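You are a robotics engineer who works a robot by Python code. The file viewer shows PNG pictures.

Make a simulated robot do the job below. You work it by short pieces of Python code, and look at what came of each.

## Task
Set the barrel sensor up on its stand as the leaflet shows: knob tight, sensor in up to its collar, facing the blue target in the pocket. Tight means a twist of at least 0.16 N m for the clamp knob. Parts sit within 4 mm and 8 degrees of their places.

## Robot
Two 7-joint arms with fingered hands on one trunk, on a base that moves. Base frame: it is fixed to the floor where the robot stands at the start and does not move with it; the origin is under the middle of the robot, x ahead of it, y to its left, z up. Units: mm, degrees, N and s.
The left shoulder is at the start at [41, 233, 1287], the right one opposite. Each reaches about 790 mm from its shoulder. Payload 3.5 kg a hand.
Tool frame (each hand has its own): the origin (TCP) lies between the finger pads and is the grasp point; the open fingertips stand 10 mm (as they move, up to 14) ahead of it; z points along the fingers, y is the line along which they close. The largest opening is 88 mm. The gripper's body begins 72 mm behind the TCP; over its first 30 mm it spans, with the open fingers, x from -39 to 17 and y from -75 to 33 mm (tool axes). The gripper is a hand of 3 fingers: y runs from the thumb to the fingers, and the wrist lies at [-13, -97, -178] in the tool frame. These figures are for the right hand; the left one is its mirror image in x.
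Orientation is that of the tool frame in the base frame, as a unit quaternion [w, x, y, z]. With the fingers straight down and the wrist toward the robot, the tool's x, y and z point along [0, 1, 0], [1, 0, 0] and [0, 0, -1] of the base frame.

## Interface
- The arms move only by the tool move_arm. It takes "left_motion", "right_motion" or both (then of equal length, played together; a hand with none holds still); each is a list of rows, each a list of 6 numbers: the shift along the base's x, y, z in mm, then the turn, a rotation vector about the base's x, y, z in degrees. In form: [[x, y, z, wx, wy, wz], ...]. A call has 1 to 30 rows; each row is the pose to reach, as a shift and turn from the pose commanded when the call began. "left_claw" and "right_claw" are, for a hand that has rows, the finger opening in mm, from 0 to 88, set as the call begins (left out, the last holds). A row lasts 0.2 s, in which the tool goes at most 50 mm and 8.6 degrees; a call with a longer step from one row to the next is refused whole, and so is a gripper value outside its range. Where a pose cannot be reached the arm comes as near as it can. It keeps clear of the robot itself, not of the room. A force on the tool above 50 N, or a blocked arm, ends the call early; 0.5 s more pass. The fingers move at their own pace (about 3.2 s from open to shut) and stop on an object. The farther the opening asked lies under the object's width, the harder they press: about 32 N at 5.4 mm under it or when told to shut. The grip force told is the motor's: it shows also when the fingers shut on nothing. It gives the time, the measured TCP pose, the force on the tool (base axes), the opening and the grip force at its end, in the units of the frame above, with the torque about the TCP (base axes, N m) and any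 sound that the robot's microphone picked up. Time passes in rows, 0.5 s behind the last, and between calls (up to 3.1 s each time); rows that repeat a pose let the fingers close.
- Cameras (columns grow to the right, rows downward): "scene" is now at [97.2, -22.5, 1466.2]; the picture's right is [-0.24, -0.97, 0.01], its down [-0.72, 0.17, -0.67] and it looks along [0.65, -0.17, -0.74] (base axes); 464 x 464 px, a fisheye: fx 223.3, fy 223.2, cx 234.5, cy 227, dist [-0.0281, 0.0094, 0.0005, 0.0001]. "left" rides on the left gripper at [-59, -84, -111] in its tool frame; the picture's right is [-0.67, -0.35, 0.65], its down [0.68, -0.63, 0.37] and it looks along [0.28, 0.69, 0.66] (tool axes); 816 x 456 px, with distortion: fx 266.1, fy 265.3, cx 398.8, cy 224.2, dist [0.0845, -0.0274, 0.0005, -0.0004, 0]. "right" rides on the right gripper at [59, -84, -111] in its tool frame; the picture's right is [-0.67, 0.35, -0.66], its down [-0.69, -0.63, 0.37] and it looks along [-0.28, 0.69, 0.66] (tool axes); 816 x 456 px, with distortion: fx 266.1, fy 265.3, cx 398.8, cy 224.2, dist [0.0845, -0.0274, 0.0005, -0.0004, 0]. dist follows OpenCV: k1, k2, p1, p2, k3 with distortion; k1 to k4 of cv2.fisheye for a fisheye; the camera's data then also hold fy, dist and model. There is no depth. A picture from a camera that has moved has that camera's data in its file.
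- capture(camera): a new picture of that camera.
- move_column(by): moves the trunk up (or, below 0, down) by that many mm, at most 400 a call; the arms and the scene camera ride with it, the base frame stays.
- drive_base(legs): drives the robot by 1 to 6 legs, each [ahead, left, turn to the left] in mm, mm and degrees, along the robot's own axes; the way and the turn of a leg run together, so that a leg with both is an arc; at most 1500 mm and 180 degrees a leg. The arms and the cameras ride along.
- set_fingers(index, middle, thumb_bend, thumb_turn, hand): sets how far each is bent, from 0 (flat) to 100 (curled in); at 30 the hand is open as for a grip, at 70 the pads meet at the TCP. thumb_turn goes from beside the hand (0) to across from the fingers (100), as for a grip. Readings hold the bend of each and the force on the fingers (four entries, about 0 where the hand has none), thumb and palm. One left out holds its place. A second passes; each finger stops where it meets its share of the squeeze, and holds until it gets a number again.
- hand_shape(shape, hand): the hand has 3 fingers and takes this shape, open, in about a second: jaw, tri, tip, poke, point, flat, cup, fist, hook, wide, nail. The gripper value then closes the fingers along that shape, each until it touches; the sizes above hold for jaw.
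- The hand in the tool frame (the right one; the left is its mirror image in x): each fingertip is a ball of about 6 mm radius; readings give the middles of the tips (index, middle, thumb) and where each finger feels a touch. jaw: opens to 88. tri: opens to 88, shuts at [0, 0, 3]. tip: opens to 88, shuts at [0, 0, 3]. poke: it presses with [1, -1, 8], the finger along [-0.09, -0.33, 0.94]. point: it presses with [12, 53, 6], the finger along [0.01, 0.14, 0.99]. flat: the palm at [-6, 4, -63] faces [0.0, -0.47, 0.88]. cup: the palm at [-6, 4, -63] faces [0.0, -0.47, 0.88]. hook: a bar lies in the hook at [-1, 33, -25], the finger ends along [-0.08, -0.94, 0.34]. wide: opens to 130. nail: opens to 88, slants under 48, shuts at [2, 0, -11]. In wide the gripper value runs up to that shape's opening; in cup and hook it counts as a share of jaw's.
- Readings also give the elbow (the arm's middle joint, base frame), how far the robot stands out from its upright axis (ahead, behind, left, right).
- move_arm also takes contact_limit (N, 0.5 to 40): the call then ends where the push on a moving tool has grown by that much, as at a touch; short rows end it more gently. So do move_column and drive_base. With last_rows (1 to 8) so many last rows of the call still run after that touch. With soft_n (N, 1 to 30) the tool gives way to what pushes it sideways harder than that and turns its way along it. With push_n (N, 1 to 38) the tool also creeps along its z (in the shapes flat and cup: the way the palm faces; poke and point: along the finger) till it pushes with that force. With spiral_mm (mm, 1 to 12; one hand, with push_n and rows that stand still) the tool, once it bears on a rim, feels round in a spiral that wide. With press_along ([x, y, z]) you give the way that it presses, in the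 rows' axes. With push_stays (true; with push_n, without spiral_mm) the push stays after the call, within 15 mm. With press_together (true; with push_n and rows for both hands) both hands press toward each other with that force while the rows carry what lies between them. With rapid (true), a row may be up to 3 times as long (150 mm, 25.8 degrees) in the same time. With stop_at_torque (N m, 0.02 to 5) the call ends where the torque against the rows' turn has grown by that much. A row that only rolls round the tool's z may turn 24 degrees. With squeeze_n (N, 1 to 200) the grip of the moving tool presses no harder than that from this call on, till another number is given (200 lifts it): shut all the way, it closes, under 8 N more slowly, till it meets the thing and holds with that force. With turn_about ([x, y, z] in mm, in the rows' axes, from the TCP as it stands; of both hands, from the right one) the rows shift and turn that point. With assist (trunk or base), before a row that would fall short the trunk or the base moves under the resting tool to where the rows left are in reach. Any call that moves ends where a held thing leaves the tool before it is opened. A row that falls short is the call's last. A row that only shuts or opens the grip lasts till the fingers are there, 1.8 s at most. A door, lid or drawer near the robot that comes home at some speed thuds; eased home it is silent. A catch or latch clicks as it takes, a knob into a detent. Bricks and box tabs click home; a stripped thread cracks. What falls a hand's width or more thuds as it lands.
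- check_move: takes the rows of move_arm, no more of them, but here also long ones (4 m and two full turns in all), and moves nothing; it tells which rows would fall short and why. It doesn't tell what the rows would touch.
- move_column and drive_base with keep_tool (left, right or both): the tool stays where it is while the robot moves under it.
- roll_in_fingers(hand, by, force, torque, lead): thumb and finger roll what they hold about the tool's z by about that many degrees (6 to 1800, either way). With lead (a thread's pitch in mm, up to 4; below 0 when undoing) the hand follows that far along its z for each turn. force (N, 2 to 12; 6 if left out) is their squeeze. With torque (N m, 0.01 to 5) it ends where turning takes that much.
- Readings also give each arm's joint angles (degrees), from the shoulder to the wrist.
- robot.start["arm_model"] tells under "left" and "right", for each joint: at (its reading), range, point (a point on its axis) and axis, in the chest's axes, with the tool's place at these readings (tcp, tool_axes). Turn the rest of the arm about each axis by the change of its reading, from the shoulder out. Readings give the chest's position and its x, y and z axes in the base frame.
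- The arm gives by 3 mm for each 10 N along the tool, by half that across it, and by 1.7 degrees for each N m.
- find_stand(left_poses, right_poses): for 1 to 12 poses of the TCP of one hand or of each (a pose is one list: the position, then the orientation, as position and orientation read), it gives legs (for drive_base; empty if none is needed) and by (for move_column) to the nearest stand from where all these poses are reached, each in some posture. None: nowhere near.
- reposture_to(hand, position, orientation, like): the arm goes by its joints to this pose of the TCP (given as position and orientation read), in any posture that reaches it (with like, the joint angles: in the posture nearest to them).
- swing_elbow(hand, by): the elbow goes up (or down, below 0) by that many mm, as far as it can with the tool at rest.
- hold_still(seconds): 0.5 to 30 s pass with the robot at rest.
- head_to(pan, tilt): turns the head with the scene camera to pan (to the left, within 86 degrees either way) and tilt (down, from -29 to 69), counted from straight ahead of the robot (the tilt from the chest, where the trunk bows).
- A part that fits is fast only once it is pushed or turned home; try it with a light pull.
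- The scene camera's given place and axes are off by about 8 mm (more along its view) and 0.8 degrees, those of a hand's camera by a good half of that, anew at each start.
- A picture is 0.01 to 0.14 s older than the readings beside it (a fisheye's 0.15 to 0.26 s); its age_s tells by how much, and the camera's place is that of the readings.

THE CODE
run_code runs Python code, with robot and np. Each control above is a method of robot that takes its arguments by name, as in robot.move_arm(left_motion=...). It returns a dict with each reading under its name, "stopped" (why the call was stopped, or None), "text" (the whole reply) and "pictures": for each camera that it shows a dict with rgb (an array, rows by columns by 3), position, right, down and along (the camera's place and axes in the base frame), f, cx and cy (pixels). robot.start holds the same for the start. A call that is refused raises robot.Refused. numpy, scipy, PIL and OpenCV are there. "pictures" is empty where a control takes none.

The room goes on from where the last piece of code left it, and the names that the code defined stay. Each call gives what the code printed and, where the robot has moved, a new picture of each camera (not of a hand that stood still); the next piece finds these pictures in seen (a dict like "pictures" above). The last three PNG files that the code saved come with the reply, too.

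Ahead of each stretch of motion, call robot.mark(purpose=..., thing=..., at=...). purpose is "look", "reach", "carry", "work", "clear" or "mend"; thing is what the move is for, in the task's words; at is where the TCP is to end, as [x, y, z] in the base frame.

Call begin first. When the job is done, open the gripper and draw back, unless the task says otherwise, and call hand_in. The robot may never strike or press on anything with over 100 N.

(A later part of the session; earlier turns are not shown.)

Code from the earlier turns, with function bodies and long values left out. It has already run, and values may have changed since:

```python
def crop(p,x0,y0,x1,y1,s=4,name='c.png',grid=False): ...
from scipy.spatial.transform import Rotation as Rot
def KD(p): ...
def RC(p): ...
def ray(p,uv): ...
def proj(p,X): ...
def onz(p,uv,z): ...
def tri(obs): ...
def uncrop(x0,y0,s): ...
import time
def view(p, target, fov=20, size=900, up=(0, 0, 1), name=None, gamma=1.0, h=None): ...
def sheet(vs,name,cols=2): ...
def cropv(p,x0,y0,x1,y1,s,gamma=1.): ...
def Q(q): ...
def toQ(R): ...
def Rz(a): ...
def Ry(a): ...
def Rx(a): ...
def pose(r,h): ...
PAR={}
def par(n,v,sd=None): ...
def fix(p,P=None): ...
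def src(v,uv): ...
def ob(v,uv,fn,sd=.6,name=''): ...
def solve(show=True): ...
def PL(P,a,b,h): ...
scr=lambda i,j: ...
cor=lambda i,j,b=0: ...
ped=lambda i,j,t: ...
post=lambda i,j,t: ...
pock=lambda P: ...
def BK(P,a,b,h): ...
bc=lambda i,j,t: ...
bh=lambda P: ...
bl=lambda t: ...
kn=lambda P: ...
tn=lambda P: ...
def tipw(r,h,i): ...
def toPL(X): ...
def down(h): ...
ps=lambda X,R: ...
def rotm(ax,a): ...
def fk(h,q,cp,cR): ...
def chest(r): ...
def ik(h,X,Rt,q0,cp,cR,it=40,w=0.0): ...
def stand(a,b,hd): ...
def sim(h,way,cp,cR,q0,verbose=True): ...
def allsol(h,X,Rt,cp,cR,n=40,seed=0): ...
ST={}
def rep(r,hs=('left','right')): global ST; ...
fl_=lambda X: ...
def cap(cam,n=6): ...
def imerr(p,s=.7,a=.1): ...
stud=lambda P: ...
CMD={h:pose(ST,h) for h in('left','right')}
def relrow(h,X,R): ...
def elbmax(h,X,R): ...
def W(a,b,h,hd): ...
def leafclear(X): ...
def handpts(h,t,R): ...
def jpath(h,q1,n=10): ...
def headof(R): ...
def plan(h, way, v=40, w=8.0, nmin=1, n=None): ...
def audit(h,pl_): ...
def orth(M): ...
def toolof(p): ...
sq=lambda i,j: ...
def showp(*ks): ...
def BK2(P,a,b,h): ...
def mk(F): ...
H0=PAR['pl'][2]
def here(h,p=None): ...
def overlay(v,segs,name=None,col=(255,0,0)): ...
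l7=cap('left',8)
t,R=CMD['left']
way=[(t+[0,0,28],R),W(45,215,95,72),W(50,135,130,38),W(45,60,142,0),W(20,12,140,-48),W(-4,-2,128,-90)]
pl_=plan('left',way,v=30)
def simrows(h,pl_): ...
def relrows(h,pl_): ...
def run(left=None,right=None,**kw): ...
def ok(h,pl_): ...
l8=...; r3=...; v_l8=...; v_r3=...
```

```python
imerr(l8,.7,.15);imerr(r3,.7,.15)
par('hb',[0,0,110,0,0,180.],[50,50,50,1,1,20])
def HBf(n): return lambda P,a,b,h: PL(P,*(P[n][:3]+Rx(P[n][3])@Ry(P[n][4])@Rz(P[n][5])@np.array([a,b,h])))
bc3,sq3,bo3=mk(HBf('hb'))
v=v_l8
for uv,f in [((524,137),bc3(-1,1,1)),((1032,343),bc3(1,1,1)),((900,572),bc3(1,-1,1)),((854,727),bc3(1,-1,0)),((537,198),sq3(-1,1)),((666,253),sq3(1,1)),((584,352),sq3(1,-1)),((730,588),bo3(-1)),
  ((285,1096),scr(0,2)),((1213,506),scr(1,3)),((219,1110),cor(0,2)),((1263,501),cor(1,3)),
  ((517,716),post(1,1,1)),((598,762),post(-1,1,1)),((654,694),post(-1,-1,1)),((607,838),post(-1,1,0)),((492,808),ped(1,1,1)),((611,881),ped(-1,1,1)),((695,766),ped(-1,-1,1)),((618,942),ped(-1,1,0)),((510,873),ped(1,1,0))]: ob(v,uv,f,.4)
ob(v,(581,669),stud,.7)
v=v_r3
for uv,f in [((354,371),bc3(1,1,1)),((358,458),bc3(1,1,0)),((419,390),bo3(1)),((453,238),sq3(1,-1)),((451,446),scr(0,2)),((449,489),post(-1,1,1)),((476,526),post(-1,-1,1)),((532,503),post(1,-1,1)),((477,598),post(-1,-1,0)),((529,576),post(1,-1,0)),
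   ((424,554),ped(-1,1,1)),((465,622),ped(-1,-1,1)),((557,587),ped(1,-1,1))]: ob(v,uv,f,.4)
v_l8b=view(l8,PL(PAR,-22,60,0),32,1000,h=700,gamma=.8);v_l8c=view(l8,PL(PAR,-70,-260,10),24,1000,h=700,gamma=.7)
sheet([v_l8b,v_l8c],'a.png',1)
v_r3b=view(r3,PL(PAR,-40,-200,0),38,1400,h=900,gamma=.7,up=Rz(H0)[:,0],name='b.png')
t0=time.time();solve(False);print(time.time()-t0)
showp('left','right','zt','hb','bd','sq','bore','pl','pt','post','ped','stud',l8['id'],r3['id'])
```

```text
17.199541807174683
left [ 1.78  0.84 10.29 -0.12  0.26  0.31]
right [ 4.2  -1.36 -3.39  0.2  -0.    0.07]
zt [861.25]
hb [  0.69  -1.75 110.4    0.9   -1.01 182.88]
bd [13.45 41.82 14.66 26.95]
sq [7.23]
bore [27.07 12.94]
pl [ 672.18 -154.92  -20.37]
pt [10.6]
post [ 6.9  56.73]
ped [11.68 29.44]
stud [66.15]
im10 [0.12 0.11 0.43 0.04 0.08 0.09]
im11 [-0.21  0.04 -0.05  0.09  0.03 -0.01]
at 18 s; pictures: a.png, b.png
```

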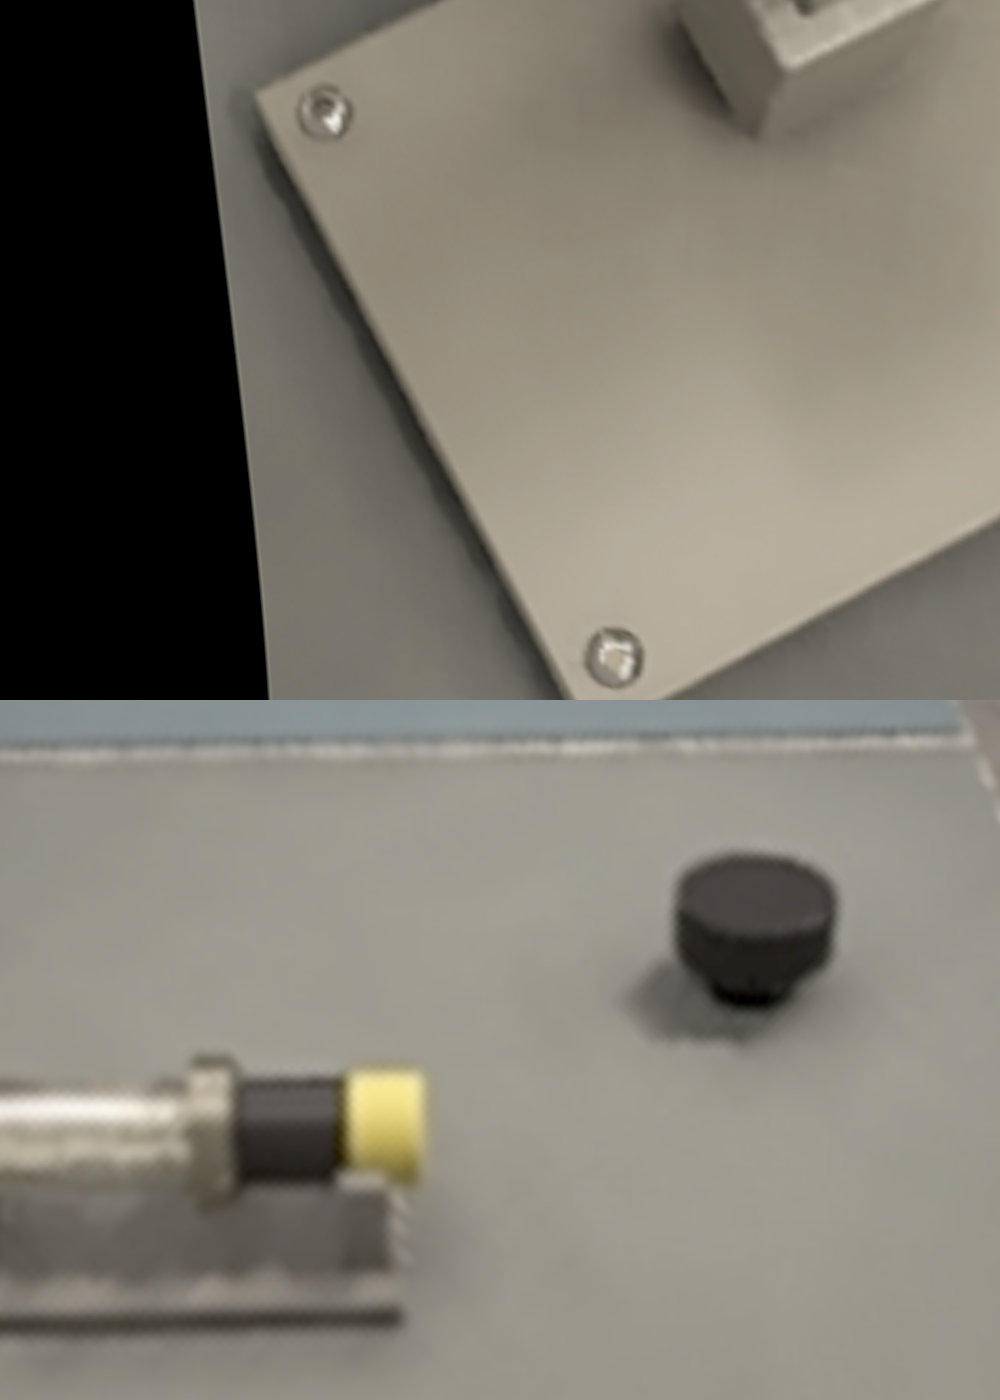

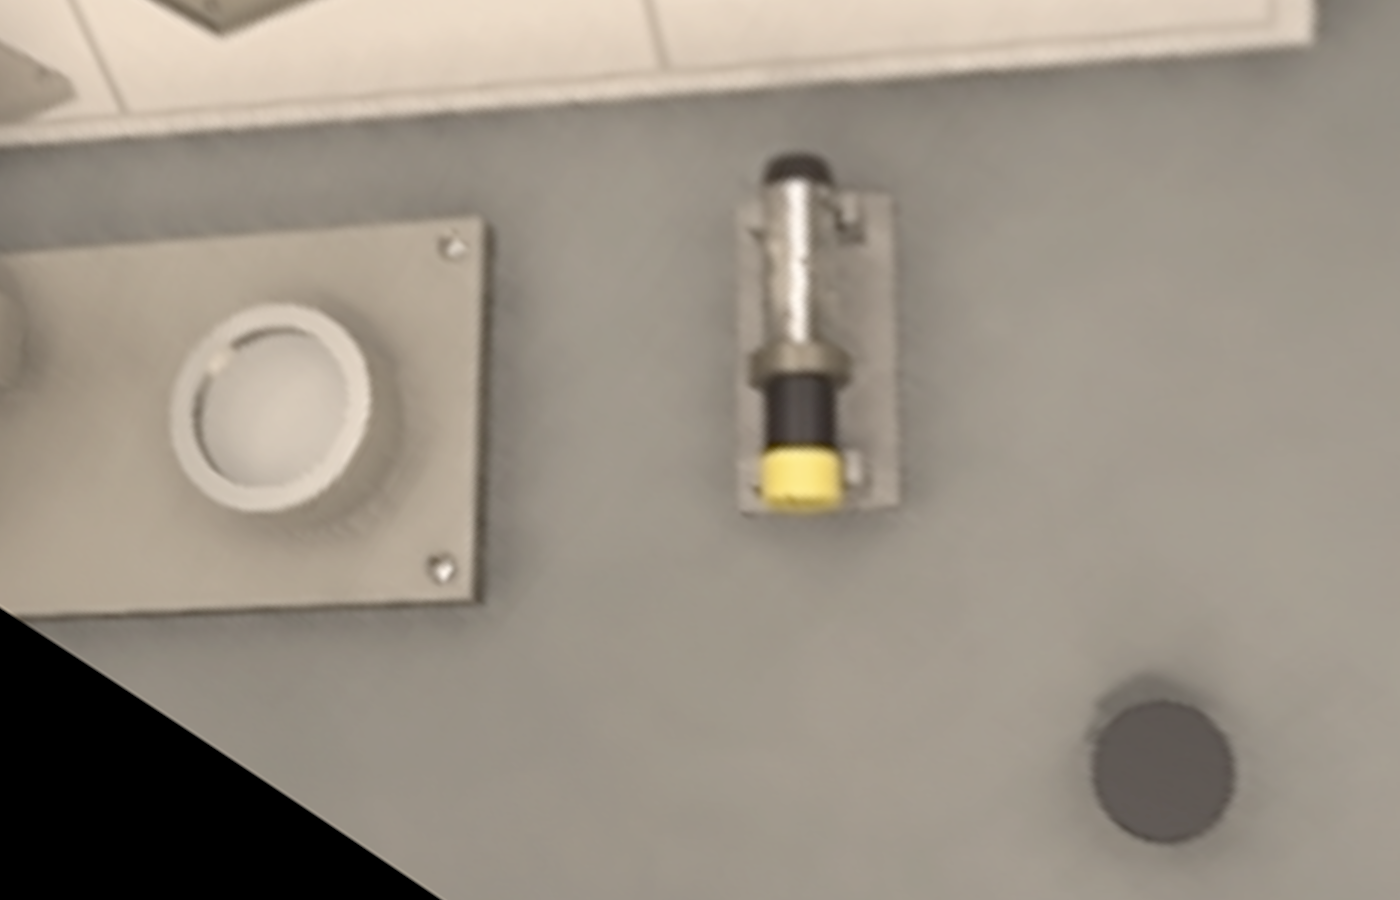

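```python
ob(v_l8b,(614,657),scr(1,2),.4);ob(v_l8c,(756,193),kn,.4);ob(v_l8c,(387,426),'yel',.4)
v=v_r3b;ob(v,(453,246),scr(0,3),.4);ob(v,(442,568),scr(1,3),.4);ob(v,(271,408),pock,.4);ob(v,(1163,771),kn,.4);ob(v,(802,479),'yel',.4);ob(v,(1316,44),'lBR')
solve(False);showp('left','right','zt','hb','knob','yel',l8['id'])
H0=PAR['pl'][2];zt=PAR['zt'][0]
def aimheld(h,n,pos,yaw,ktilt=.7):
    e=PAR[n]; X=PL(PAR,*e[:3]); M=Rz(H0)@Rz(yaw)@(Rx(e[3]*ktilt)@Ry(e[4]*ktilt)@Rz(e[5])).T@Rz(-H0)
    t,R=CMD[h]; return PL(PAR,*pos)+M@(t-X),M@R
pl_=plan('left',[aimheld('left','hb',[0,0,85],180),aimheld('left','hb',[0,0,62],180)],v=10)
r=run(left=pl_+pl_[-1:],contact_limit=4)
l9=cap('left',8);r4=cap('right',8); print(toolof(l9)[0])
v_l9=view(l9,PL(PAR,-15,10,45),55,1400,gamma=.7,h=1400,name='a.png')
v_r4=view(r4,PL(PAR,-15,-20,45),24,1100,gamma=.7,h=1100,name='b.png')
```

```text
left [ 1.68  0.85 10.34 -0.11  0.29  0.32]
right [ 3.67 -1.73 -3.22  0.2   0.02  0.05]
zt [861.26]
hb [  0.69  -1.73 110.62   0.92  -1.   182.89]
knob [ 456.74 -397.8    18.84]
yel [ 547.81 -348.12  885.25]
im10 [0.09 0.07 0.46 0.04 0.08 0.1 ]
miss left [ 1.4  -0.16  0.68] [0.05 0.09 0.04]
t 20.7 stopped None
  * left_touch [[-4.4, 13.8, 3.2], [8.5, 11.8, 3.8], [-1.1, -17.3, 1.4]]
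  * left joints allow a turn about the tool's z of [70.0, -30.0]
left [ 669.5 -153.2  952.1] PL [-3.09  0.72 80.38] hd -92.79 z [-0.99 -0.26] F [0.2, 0.1, -1.4] T [0.01, -0.01, 0.01] open 17.5 32.0
   q [73.2, 39.8, -81.8, 74.8, 137.2, -62.1, -50.4] elb [-206.  260.  345.] tips [[-3.5, 16.3, 3.1], [9.4, 15.8, 3.4], [-1.0, -20.4, 2.2]] ff [21.0, 11.4, 0.0, 0.0, 32.4, 0.0]
im12 left [ 650.4  -52.  1062. ] [0. 0. 0.]
im13 right [ 419.  -384.8 1333. ] [0. 0. 0.]
[ 669.3  -153.17  950.64]
at 21 s; pictures: scene, left, a.png, b.png
```

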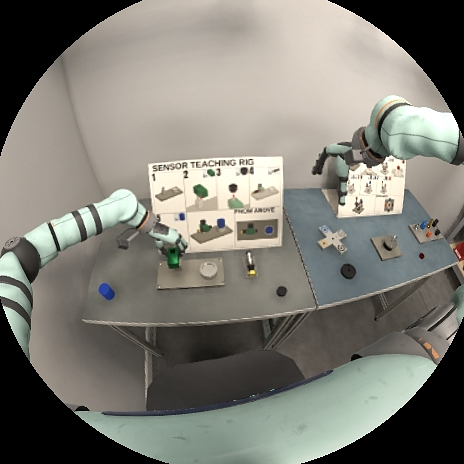

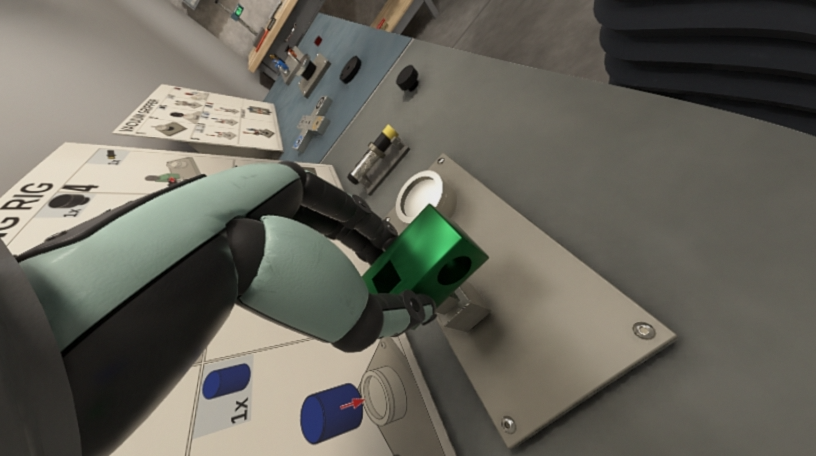

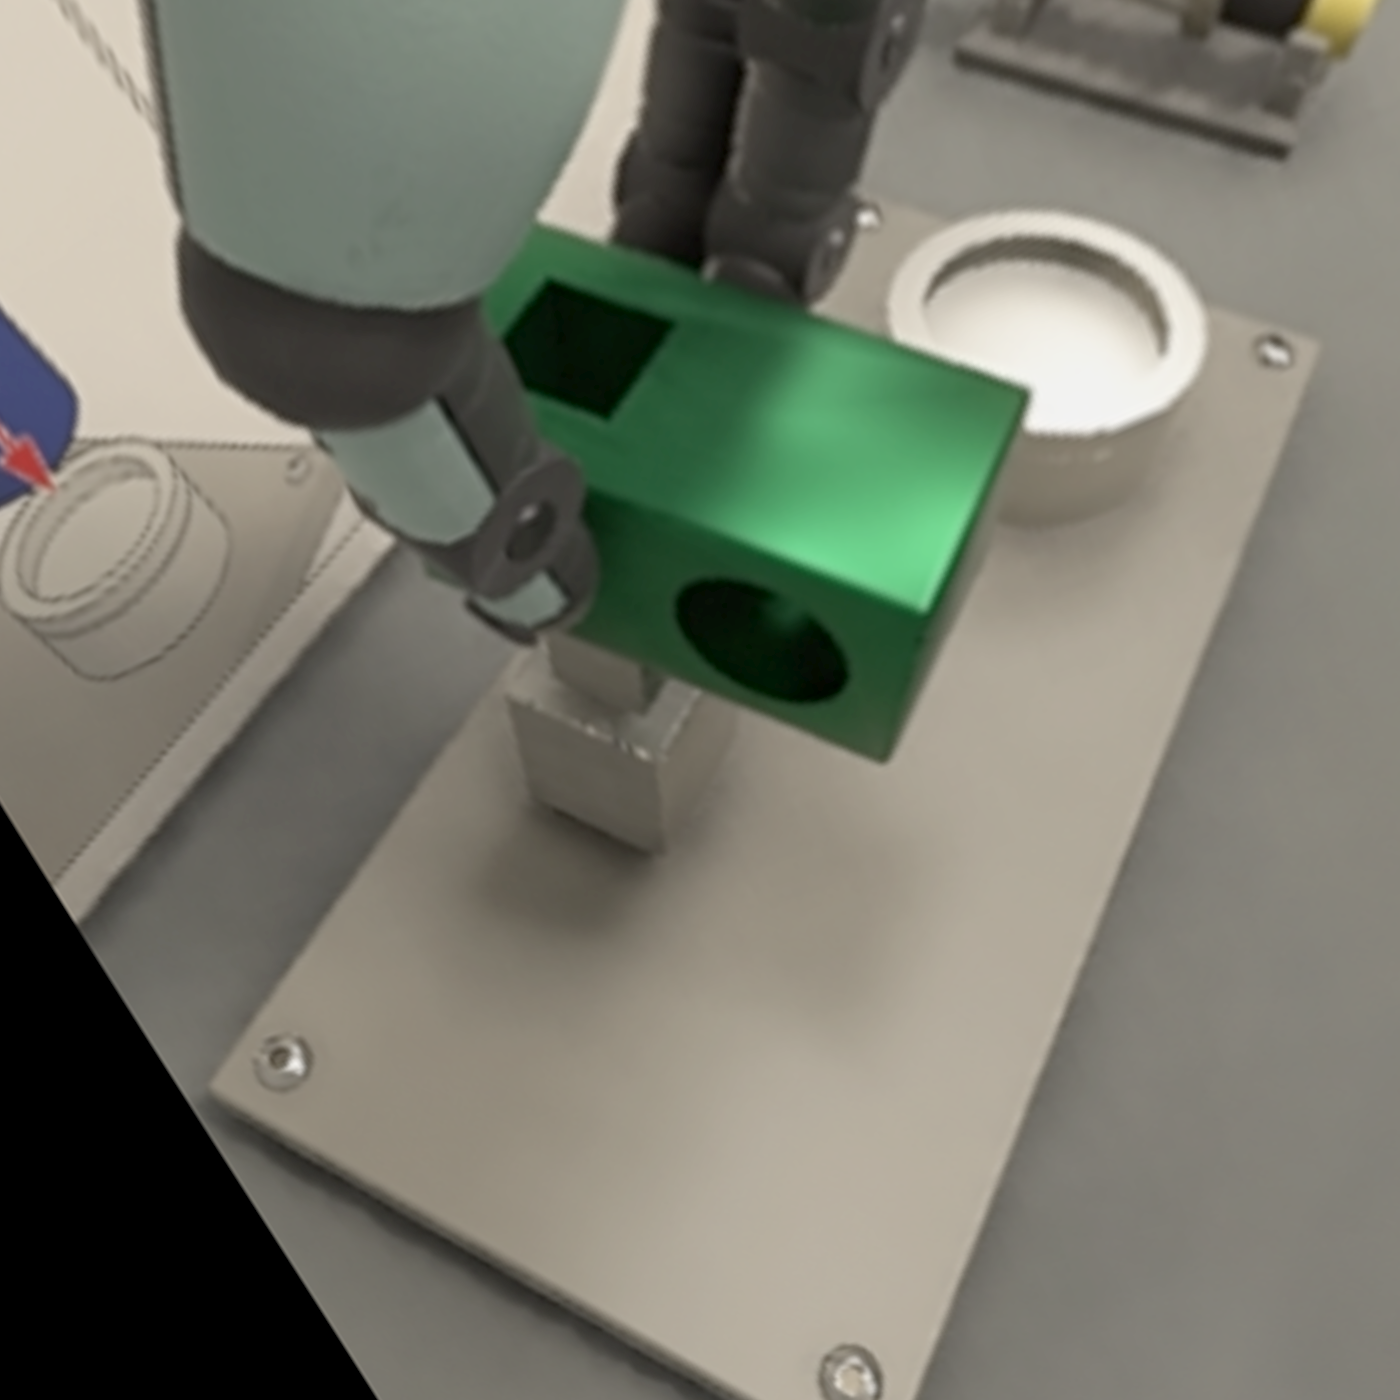

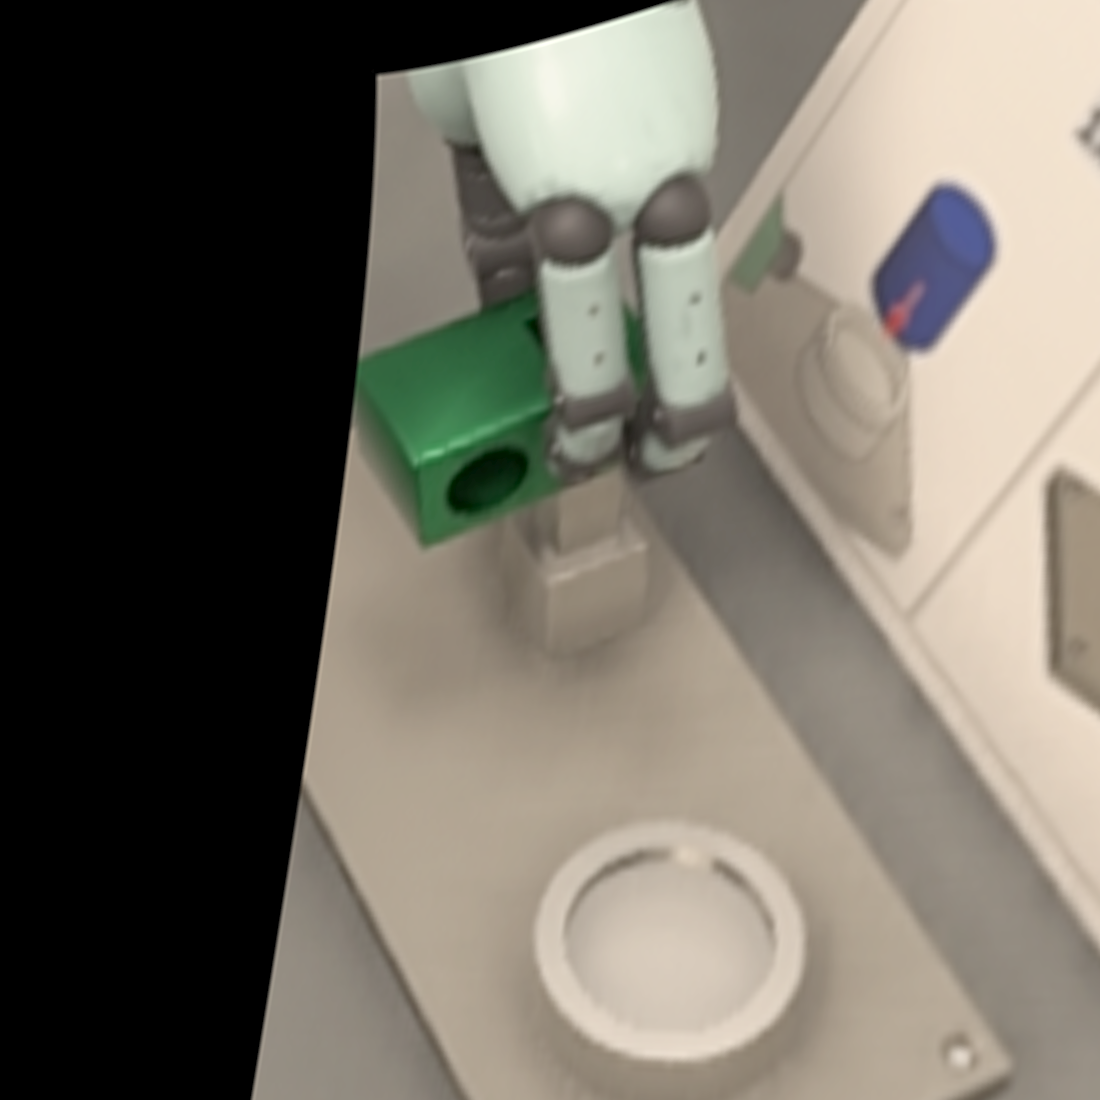

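```python
imerr(l9,.7,.15);imerr(r4,.7,.15)
par('hb2',[0,0,62,0,0,180.],[50,50,50,1,1,20])
bc4,sq4,bo4=mk(HBf('hb2'))
v=v_l9
for uv,f in [((538,219),bc4(-1,1,1)),((1034,391),bc4(1,1,1)),((926,616),bc4(1,-1,1)),((886,768),bc4(1,-1,0)),((550,276),sq4(-1,1)),((678,324),sq4(1,1)),((609,422),sq4(1,-1)),((762,640),bo4(-1)),
  ((283,1061),scr(0,2)),((1274,350),scr(1,3)),((850,1376),scr(1,2)),((864,215),scr(0,3)),((207,1087),cor(0,2)),((1322,343),cor(1,3)),((1047,319),pock),
  ((649,717),post(-1,1,0)),((552,669),post(1,1,0)),((503,694),ped(1,1,1)),((655,762),ped(-1,1,1)),((664,858),ped(-1,1,0)),((527,793),ped(1,1,0))]: ob(v,uv,f,.4)
v=v_r4
for uv,f in [((418,466),bc4(1,1,1)),((424,550),bc4(1,1,0)),((487,481),bo4(1)),((523,323),sq4(1,-1)),((959,1052),scr(0,3)),((670,940),pock),((560,551),post(-1,-1,0)),((619,529),post(1,-1,0)),
   ((547,581),ped(-1,-1,1)),((649,542),ped(1,-1,1))]: ob(v,uv,f,.4)
solve(False);showp('left','right','zt','hb','hb2','post','ped','bd','sq',l9['id'],r4['id'])
H0=PAR['pl'][2];zt=PAR['zt'][0]
```

```text
left [ 1.96  0.77 10.02 -0.06  0.24  0.29]
right [ 3.58 -1.96 -3.4   0.19  0.02  0.02]
zt [861.22]
hb [  0.72  -1.66 110.54   0.92  -0.98 182.92]
hb2 [  1.     2.03  60.48   0.58  -0.93 181.52]
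post [ 6.89 56.92]
ped [11.73 29.83]
bd [13.34 41.88 14.72 26.97]
sq [7.26]
im12 [-0.4   0.3  -0.09 -0.08  0.07  0.04]
im13 [ 0.02  0.19 -0.01 -0.01  0.05  0.07]
at 21 s; pictures: none, as the robot has not moved
```

```python
pl_=[aimheld('left','hb2',[0,0,z],180,.5) for z in (60,59.5,59,58,57,56,55,54,52.5,50,47,43,39,35,32,30,29,28)]
r=run(left=pl_,contact_limit=6)
l10=cap('left',6);r5=cap('right',6); print(toolof(l10)[0])
v_l10=view(l10,PL(PAR,-15,10,40),58,1400,gamma=.7,h=1400,name='a.png')
v_r5=view(r5,PL(PAR,-15,-20,45),24,1100,gamma=.7,h=1100,name='b.png')
```

```text
miss left [1.65 0.31 1.21] [ 0.14  0.13 -0.33]
t 24.5 stopped None
  * left_touch [[-3.5, 12.6, 3.0], [11.6, 12.9, 3.7], [2.4, -16.6, 2.4]]
  * left joints allow a turn about the tool's z of [50.0, -30.0]
left [ 668.3 -154.1  920.2] PL [-3.98 -0.4  48.35] hd -94.64 z [-1.58 -0.24] F [0.2, 0.7, 3.0] T [0.04, -0.02, 0.0] open 17.6 31.6
   q [69.8, 36.2, -80.7, 69.5, 137.3, -63.8, -54.8] elb [-206.  249.  323.] tips [[-3.5, 16.3, 3.1], [10.7, 15.6, 2.4], [0.8, -19.2, 1.9]] ff [19.9, 12.4, 0.1, 0.0, 33.8, 0.0]
im14 left [ 652.7  -51.7 1032.4] [0. 0. 0.]
im15 right [ 418.5 -383.9 1331.8] [0. 0. 0.]
[ 667.26 -153.74  921.19]
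at 25 s; pictures: scene, left, a.png, b.png
```

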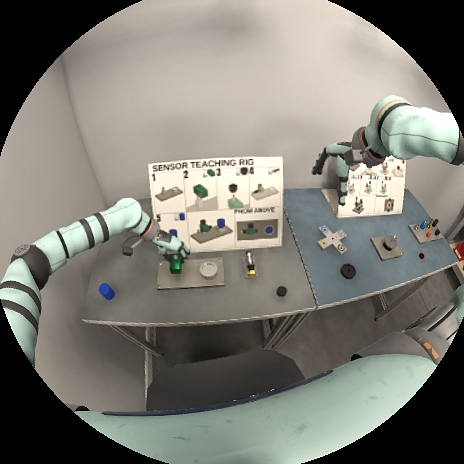

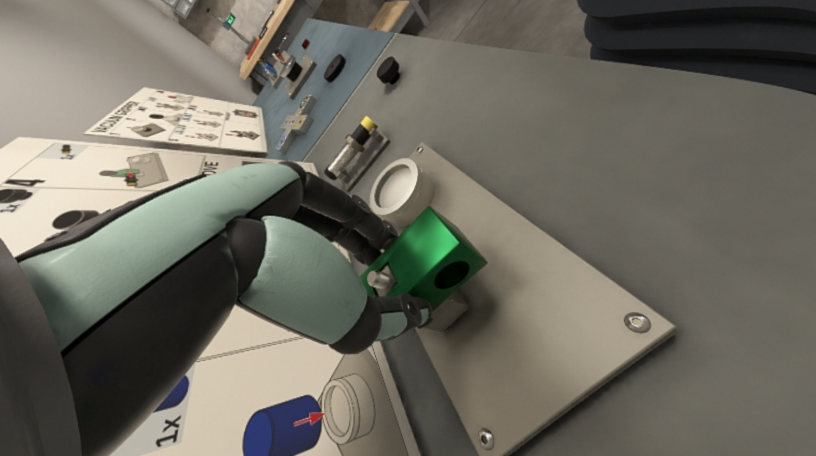

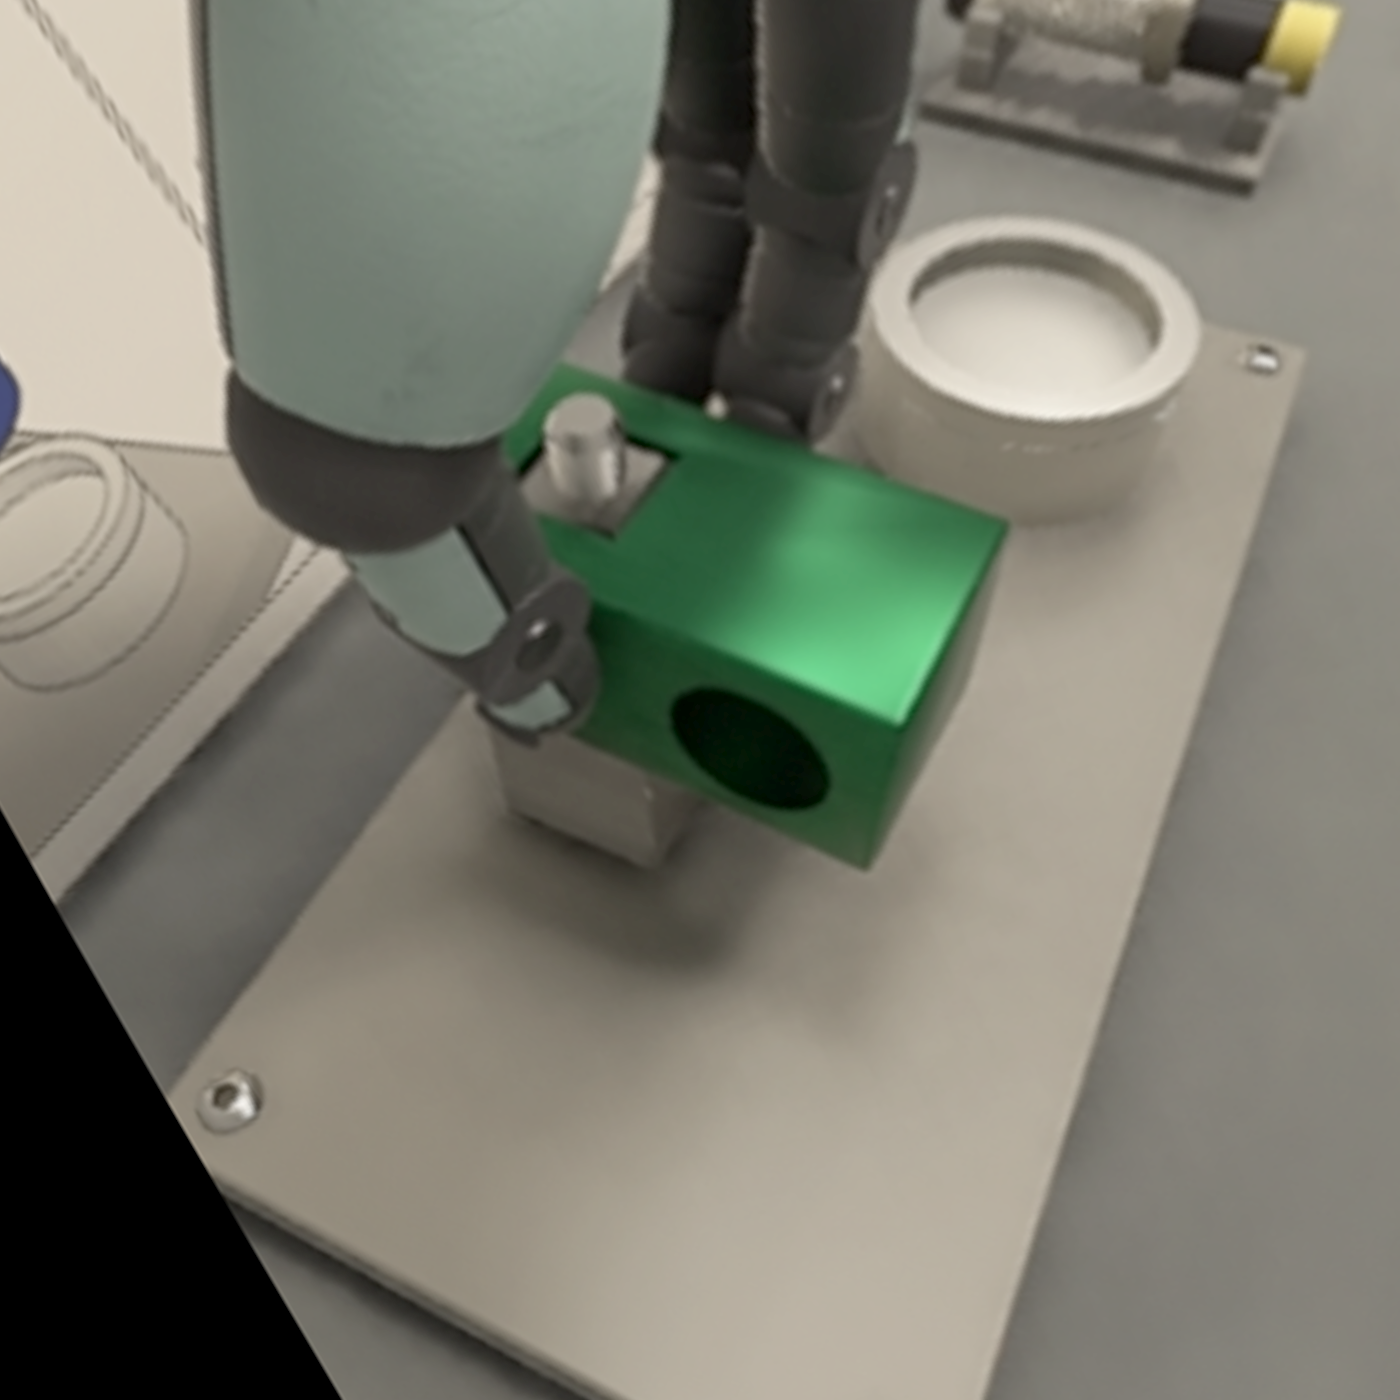

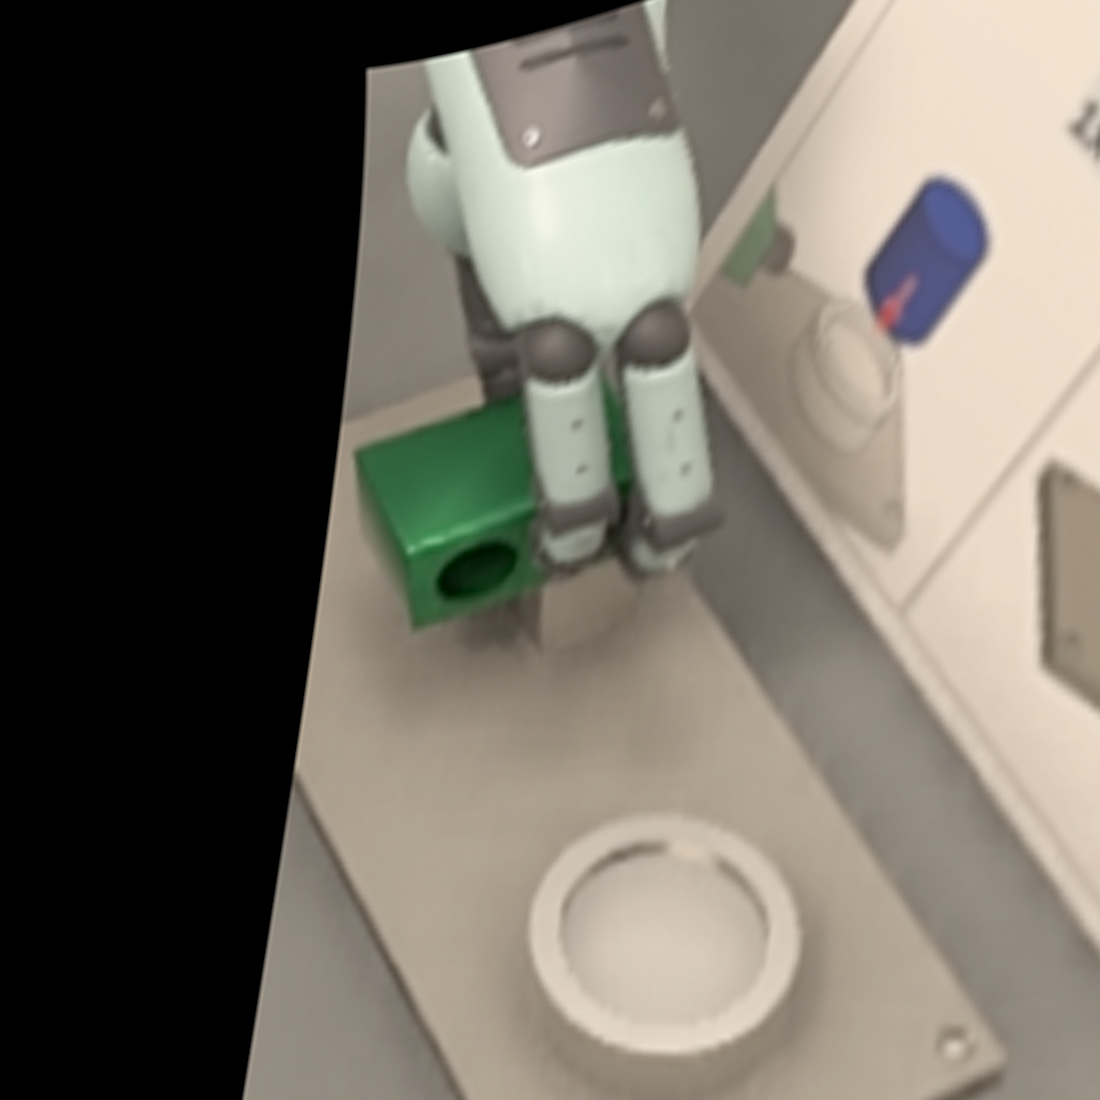

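```python
robot.mark(purpose='work',thing='green clamp block',at=fl_(CMD['left'][0]))
t,R=CMD['left']
r=run(left=[(t+[0,0,-d],R) for d in(1,2,3)],contact_limit=8)
cp,cR=chest(ST)
LW=[[-4,0,105,-94],[-30,100,120,-70],[-87,236,110,-40],[-87,236,18,-40],[-87,236,110,-40],[-70,50,140,-30],[-27,-95,110,-20],[-27,-95,45,-20]]
print(toPL(bl(1)(PAR)),toPL(kn(PAR)))
sim('left',LW,cp,cR,ST['left_joint angles'])
for o in allsol('left',*W(-87,236,110,-40),cp,cR): print('   elb',o[0].round(0),'q',o[1].round(0),'sv %.2f mar %.0f'%o[2:])
for o in allsol('right',*W(-117,-303,80,30),cp,cR): print('R  elb',o[0].round(0),'q',o[1].round(0),'sv %.2f mar %.0f'%o[2:])
```

```text
aim left [-5.42 -1.26 44.14]
t 26.1 stopped stopped in row 3 (left hand): the force on the tool changed by as much as was asked; the commanded pose now lies on the row's line, as far along as the tool got
  * left_touch [[-3.6, 13.2, 2.6], [11.2, 11.7, 3.0], [1.6, -17.1, 1.6]]
  * left joints allow a turn about the tool's z of [50.0, -30.0]
  * stopped in row 3 (left hand) the force on the tool changed by as much as was asked; the commanded pose now lies on the row's line, as far along as the tool got
left [ 668.5 -154.5  920.3] PL [-3.65 -0.7  48.45] hd -94.64 z [-1.55 -0.12] F [-0.6, 1.9, 2.5] T [0.05, -0.02, 0.0] open 17.8 32.2
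   q [69.8, 36.0, -80.6, 69.3, 137.2, -64.0, -54.6] elb [-205.  250.  323.] tips [[-3.5, 16.3, 3.1], [10.7, 15.6, 2.4], [0.8, -19.2, 1.9]] ff [20.0, 12.2, 0.0, 0.0, 33.2, 0.0]
[-87.19 237.64  32.02] [-117.27 -302.65    8.68]
  start [ -8.13  -0.4   50.57 -94.52]
   [ -4.   0. 105. -94.] q [ 75.  40. -81.  76. 138. -65. -48.] err 0.0 sv 1.13 elb [-205.  264.  358.] maxb 264
   [-30. 100. 120. -70.] q [ 74.  63. -85.  96. 126. -47. -32.] err 0.0 sv 1.05 elb [-272.  351.  394.] maxb 351
   [-87. 236. 110. -40.] q [ 69.  87. -92. 110. 109. -27. -14.] err 0.0 sv 0.59 elb [-380.  408.  433.] maxb 408
   [-87. 236.  18. -40.] q [ 60.  77. -94. 100. 104. -17. -21.] err 0.0 sv 0.38 elb [-353.  400.  380.] maxb 407
   [-87. 236. 110. -40.] q [ 69.  87. -92. 110. 109. -27. -14.] err 0.0 sv 0.42 elb [-379.  408.  434.] maxb 408
   [-70.  50. 140. -30.] q [ 78.  64. -88. 123.  64. -54.  70.] err 0.0 sv 0.55 elb [-272.  351.  411.] maxb 404
   [-27. -95. 110. -20.] q [ 80.  32. -87. 104.  62. -72.  95.] err 0.0 sv 1.17 elb [-183.  218.  364.] maxb 336
   [-27. -95.  45. -20.] q [ 73.  28. -90.  97.  53. -67.  95.] err 0.0 sv 1.39 elb [-190.  209.  320.] maxb 216
   elb [-327.  141.  132.] q [  29.   -1.   38.  109.   96. -162.   10.] sv 0.69 mar 2
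   elb [-327.  141.  132.] q [  29.   -1.   38.  109.   96. -162.   10.] sv 0.69 mar 2
   elb [-419.  329.  181.] q [  15.   42.    2.  108.   96. -100.    3.] sv 1.78 mar 36
   elb [-427.  365.  220.] q [ 15.  53.  -7. 108.  97. -86.   2.] sv 1.66 mar 36
   elb [-223.   32.  248.] q [  66.  -20.   88.  110.   45. -160.  -38.] sv 1.11 mar 3
   elb [-407.  416.  368.] q [ 38.  82. -52. 109. 103. -45.  -6.] sv 0.92 mar 35
   elb [-406.  416.  372.] q [ 39.  82. -54. 109. 103. -44.  -6.] sv 0.90 mar 35
   elb [-392.  413.  408.] q [ 55.  86. -75. 110. 106. -34. -10.] sv 0.72 mar 34
   elb [-388.  412.  416.] q [ 59.  86. -80. 110. 107. -32. -11.] sv 0.67 mar 34
   elb [-385.  411.  423.] q [ 63.  87. -85. 110. 108. -30. -12.] sv 0.64 mar 34
   elb [-383.  410.  427.] q [ 66.  87. -88. 110. 108. -29. -13.] sv 0.62 mar 34
   elb [-381.  409.  431.] q [ 68.  87. -91. 110. 109. -28. -13.] sv 0.60 mar 34
   elb [-376.  406.  440.] q [ 73.  87. -97. 110. 110. -26. -15.] sv 0.55 mar 34
   elb [-369.  402.  453.] q [  80.   86. -106.  110.  114.  -22.  -19.] sv 0.50 mar 34
   elb [-367.  401.  455.] q [  82.   86. -108.  110.  114.  -21.  -19.] sv 0.49 mar 34
   elb [-364.  399.  461.] q [  85.   85. -112.  110.  116.  -20.  -21.] sv 0.46 mar 34
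   elb [-344.  384.  488.] q [  99.   81. -131.  109.  137.  -12.  -42.] sv 0.60 mar 16
   elb [-340.  160.  127.] q [ 26.   3.  34. 109. 144. 155.  57.] sv 1.73 mar 9
   elb [-403.  284.  149.] q [  16.   30.   10.  108. -162.  116.  108.] sv 2.07 mar 2
   elb [-423.  346.  197.] q [  15.   47.   -2.  108. -140.   94.  126.] sv 1.78 mar 24
   elb [-427.  372.  231.] q [  16.   56.  -10.  108. -131.   83.  134.] sv 1.60 mar 33
   elb [-227.   34.  241.] q [ 64. -20.  86. 110.  84. 162.   0.] sv 0.60 mar 2
   elb [-227.   34.  242.] q [ 64. -20.  86. 110.  84. 162.   0.] sv 0.60 mar 2
   elb [-427.  393.  269.] q [  18.   64.  -19.  108. -121.   72.  140.] sv 1.41 mar 32
   elb [-415.  413.  340.] q [  30.   78.  -40.  109. -106.   53.  149.] sv 1.05 mar 23
   elb [-409.  415.  361.] q [  36.   81.  -49.  109. -102.   47.  150.] sv 0.96 mar 22
   elb [-379.  408.  434.] q [ 70.  87. -93. 110. -84.  27. 152.] sv 0.58 mar 20
   elb [-377.  407.  439.] q [ 72.  87. -96. 110. -83.  26. 152.] sv 0.56 mar 20
   elb [-368.  402.  454.] q [  81.   86. -107.  110.  -77.   22.  150.] sv 0.50 mar 22
   elb [-356.  394.  472.] q [  91.   84. -120.  110.  -66.   16.  144.] sv 0.47 mar 27
   elb [-348.  388.  483.] q [  96.   82. -127.  109.  -56.   13.  137.] sv 0.52 mar 20
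   elb [-348.  388.  483.] q [  96.   82. -127.  109.  -56.   13.  138.] sv 0.52 mar 20
   elb [-345.  385.  487.] q [  98.   81. -130.  109.  -51.   12.  133.] sv 0.57 mar 17
R  elb [-426. -411.   95.] q [  -5.   10.    3.  137.   62. -116.   26.] sv 1.05 mar 7
R  elb [-419. -277.  100.] q [  -0.  -16.   17.  138.   56. -129.    6.] sv 0.89 mar 6
R  elb [-414. -254.  107.] q [   1.  -21.   20.  138.   55. -130.    2.] sv 0.87 mar 2
R  elb [-414. -254.  107.] q [   1.  -21.   20.  138.   55. -130.    2.] sv 0.87 mar 2
R  elb [-420. -461.  109.] q [  -5.   21.   -2.  137.   63. -109.   32.] sv 1.11 mar 7
R  elb [-403. -521.  140.] q [ -4.  34.  -9. 137.  62. -99.  40.] sv 1.16 mar 7
R  elb [-341. -610.  251.] q [  7.  64. -29. 138.  55. -76.  60.] sv 1.12 mar 6
R  elb [-287. -622.  339.] q [ 29.  79. -58. 139.  45. -62.  77.] sv 1.17 mar 5
R  elb [-278. -620.  353.] q [ 35.  81. -64. 139.  43. -61.  80.] sv 1.18 mar 5
R  elb [-272. -618.  363.] q [ 40.  82. -70. 140.  41. -59.  83.] sv 1.19 mar 4
R  elb [-264. -615.  375.] q [ 45.  83. -77. 140.  39. -58.  86.] sv 1.19 mar 4
R  elb [-259. -613.  383.] q [ 49.  83. -81. 140.  37. -57.  88.] sv 1.19 mar 4
R  elb [-249. -608.  396.] q [ 56.  83. -90. 140.  34. -56.  92.] sv 1.18 mar 4
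R  elb [-248. -607.  398.] q [ 58.  83. -91. 140.  34. -55.  92.] sv 1.17 mar 4
R  elb [-242. -604.  406.] q [ 62.  83. -96. 140.  32. -55.  95.] sv 1.17 mar 4
R  elb [-239. -602.  411.] q [ 65.  83. -99. 140.  31. -54.  96.] sv 1.17 mar 4
R  elb [-232. -596.  421.] q [  70.   83. -106.  140.   28.  -53.  100.] sv 1.16 mar 4
R  elb [-176. -527.  492.] q [ 102.   69. -145.  138.    9.  -51.  133.] sv 1.17 mar 2
R  elb [-176. -527.  492.] q [ 102.   69. -145.  138.    9.  -51.  133.] sv 1.17 mar 2
R  elb [-414. -254.  107.] q [  1. -21.  20. 138. 141. 130.  88.] sv 1.16 mar 2
R  elb [-414. -254.  107.] q [  1. -21.  20. 138. 141. 130.  88.] sv 1.16 mar 2
R  elb [-414. -254.  107.] q [  1. -21.  20. 138. 141. 130.  88.] sv 1.16 mar 2
R  elb [-176. -528.  492.] q [ 102.   69. -145.  138.  162.   51.  -74.] sv 1.18 mar 2
R  elb [-176. -527.  492.] q [ 102.   69. -145.  138.  162.   51.  -74.] sv 1.18 mar 2
at 26 s; pictures: scene
```

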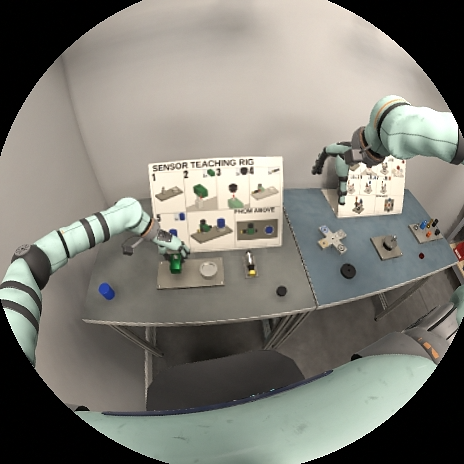

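```python
t,R=CMD['left']
robot.mark(purpose='clear',thing='green clamp block',at=fl_(t+[0,0,62]))
r=run(left=[(t,R)]+[(t+[0,0,d],R) for d in(1,4,12,28,50,62)],left_claw=62)
cp,cR=chest(ST)
for hd,q0 in [(-25,[20,14,14,115,85,-135,25]),(-25,[14,24,8,115,85,-122,25]),(-35,[20,14,14,115,85,-135,25])]:
    q1,e,pts,sv=ik('left',*W(-87,238,110,hd),q0,cp,cR); print(hd,q1,e); jpath('left',q1,5)
    sim('left',[[-87,238,18,hd],[-87,238,110,hd],[-70,50,140,hd],[-27,-95,110,hd],[-27,-95,45,hd]],cp,cR,q1)
l11=cap('left',6)
v_l11=view(l11,PL(PAR,-15,10,40),48,1400,gamma=.7,h=1400,name='a.png')
```

```text
miss left [-2.4  0.2  0.7] [-0.11  0.02  0.  ]
t 29.1 stopped None
  * left joints allow a turn about the tool's z of [200.0, -40.0]
left [ 666.1 -154.3  983. ] PL [ -5.97  -1.35 111.15] hd -94.64 z [-1.58 -0.24] F [-0.8, 0.0, 0.0] T [0.01, -0.01, 0.03] open 61.6 0.1
   q [74.8, 41.4, -79.0, 77.2, 138.8, -66.9, -47.1] elb [-204.  265.  359.] tips [[-5.0, 37.1, 3.8], [9.9, 36.2, 2.9], [0.1, -38.2, 2.1]] ff [0.0, 0.1, 0.0, 0.1, 0.1, 0.0]
-25 [  16.9    13.33   21.14  114.06   81.6  -128.29   13.39] 1.1062704579141696e-05
0.0 [ -8.  -0. 114.] z [-0.03 -0.01 -1.  ] elb [-206.  268.  358.] leaf 112
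0.2 [-43. -48. 132.] z [-0.06 -0.07 -1.  ] elb [-217.  258.  300.] leaf 144
0.4 [-45. -50. 157.] z [-0.02 -0.15 -0.99] elb [-242.  248.  245.] leaf 161
0.6 [-29.   0. 171.] z [ 0.06 -0.18 -0.98] elb [-279.  238.  195.] leaf 159
0.8 [-29. 103. 156.] z [ 0.1  -0.12 -0.99] elb [-327.  225.  152.] leaf 130
1.0 [-87. 238. 110.] z [-0.  0. -1.] elb [-386.  207.  118.] leaf 194
  start [-87. 238. 110. -25.]
   [-87. 238.  18. -25.] q [  11.    6.   22.  104.   66. -109.  -10.] err 0.0 sv 1.33 elb [-413.  171.  102.] maxb 194
   [-87. 238. 110. -25.] q [  17.   12.   22.  114.   81. -130.   13.] err 0.0 sv 1.25 elb [-383.  201.  118.] maxb 201
   [-70.  50. 140. -25.] q [  21.   -3.   -4.  122.   62. -133.   34.] err 0.0 sv 1.05 elb [-357.  113.  116.] maxb 190
   [-27. -95. 110. -25.] q [  30.   -5.  -26.  102.   42. -110.   42.] err 0.0 sv 1.16 elb [-317.   89.  138.] maxb 110
   [-27. -95.  45. -25.] q [ 27.   0. -32.  96.  36. -94.  39.] err 0.0 sv 1.65 elb [-331.  114.  129.] maxb 114
-25 [  13.89   23.58   13.64  113.86   82.98 -117.     15.42] 3.090696838015359e-06
0.0 [ -8.  -0. 114.] z [-0.03 -0.01 -1.  ] elb [-206.  268.  358.] leaf 112
0.2 [-42. -34. 122.] z [-0.08 -0.06 -0.99] elb [-222.  268.  301.] leaf 142
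0.4 [-48. -29. 137.] z [-0.07 -0.12 -0.99] elb [-252.  267.  248.] leaf 158
0.6 [-40.  20. 144.] z [-0.01 -0.14 -0.99] elb [-293.  266.  200.] leaf 150
0.8 [-42. 112. 135.] z [ 0.03 -0.1  -0.99] elb [-345.  262.  160.] leaf 128
1.0 [-87. 238. 110.] z [-0.  0. -1.] elb [-407.  254.  131.] leaf 194
  start [-87. 238. 110. -25.]
   [-87. 238.  18. -25.] q [   8.   15.   14.  104.   69. -101.   -5.] err 0.0 sv 1.50 elb [-431.  211.  108.] maxb 241
   [-87. 238. 110. -25.] q [  14.   22.   14.  114.   83. -118.   15.] err 0.0 sv 1.46 elb [-405.  249.  129.] maxb 249
   [-70.  50. 140. -25.] q [  22.    9.  -10.  122.   67. -127.   42.] err 0.0 sv 1.14 elb [-352.  168.  122.] maxb 241
   [-27. -95. 110. -25.] q [  32.   -2.  -28.  102.   44. -109.   45.] err 0.0 sv 1.19 elb [-310.  102.  141.] maxb 156
   [-27. -95.  45. -25.] q [ 28.   2. -34.  96.  38. -93.  41.] err 0.0 sv 1.64 elb [-326.  122.  131.] maxb 122
-35 [  18.21   16.06   21.1   110.36   90.43 -131.38    8.27] 0.00022345030090253643
0.0 [ -8.  -0. 114.] z [-0.03 -0.01 -1.  ] elb [-206.  268.  358.] leaf 112
0.2 [-41. -43. 134.] z [-0.07 -0.08 -0.99] elb [-217.  260.  303.] leaf 144
0.4 [-44. -41. 159.] z [-0.04 -0.15 -0.99] elb [-241.  253.  250.] leaf 160
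0.6 [-32.  11. 170.] z [ 0.03 -0.18 -0.98] elb [-277.  245.  201.] leaf 164
0.8 [-33. 109. 154.] z [ 0.08 -0.12 -0.99] elb [-324.  235.  159.] leaf 138
1.0 [-87. 238. 110.] z [-0.  0. -1.] elb [-381.  221.  125.] leaf 191
  start [-87. 238. 110. -35.]
   [-87. 238.  18. -35.] q [  14.    7.   24.  101.   73. -116.  -16.] err 0.0 sv 1.37 elb [-400.  175.  106.] maxb 205
   [-87. 238. 110. -35.] q [  19.   14.   22.  110.   90. -134.    8.] err 0.0 sv 1.32 elb [-377.  213.  124.] maxb 213
   [-70.  50. 140. -35.] q [  23.   -1.   -2.  120.   72. -135.   29.] err 0.0 sv 1.05 elb [-350.  124.  119.] maxb 203
   [-27. -95. 110. -35.] q [  31.   -5.  -23.  101.   48. -109.   31.] err 0.0 sv 1.13 elb [-315.   90.  140.] maxb 117
   [-27. -95.  45. -35.] q [ 27.  -0. -29.  95.  43. -93.  26.] err 0.0 sv 1.63 elb [-331.  112.  129.] maxb 112
im16 left [ 652.2  -51.4 1093.5] [0. 0. 0.]
at 29 s; pictures: scene, left, a.png
```

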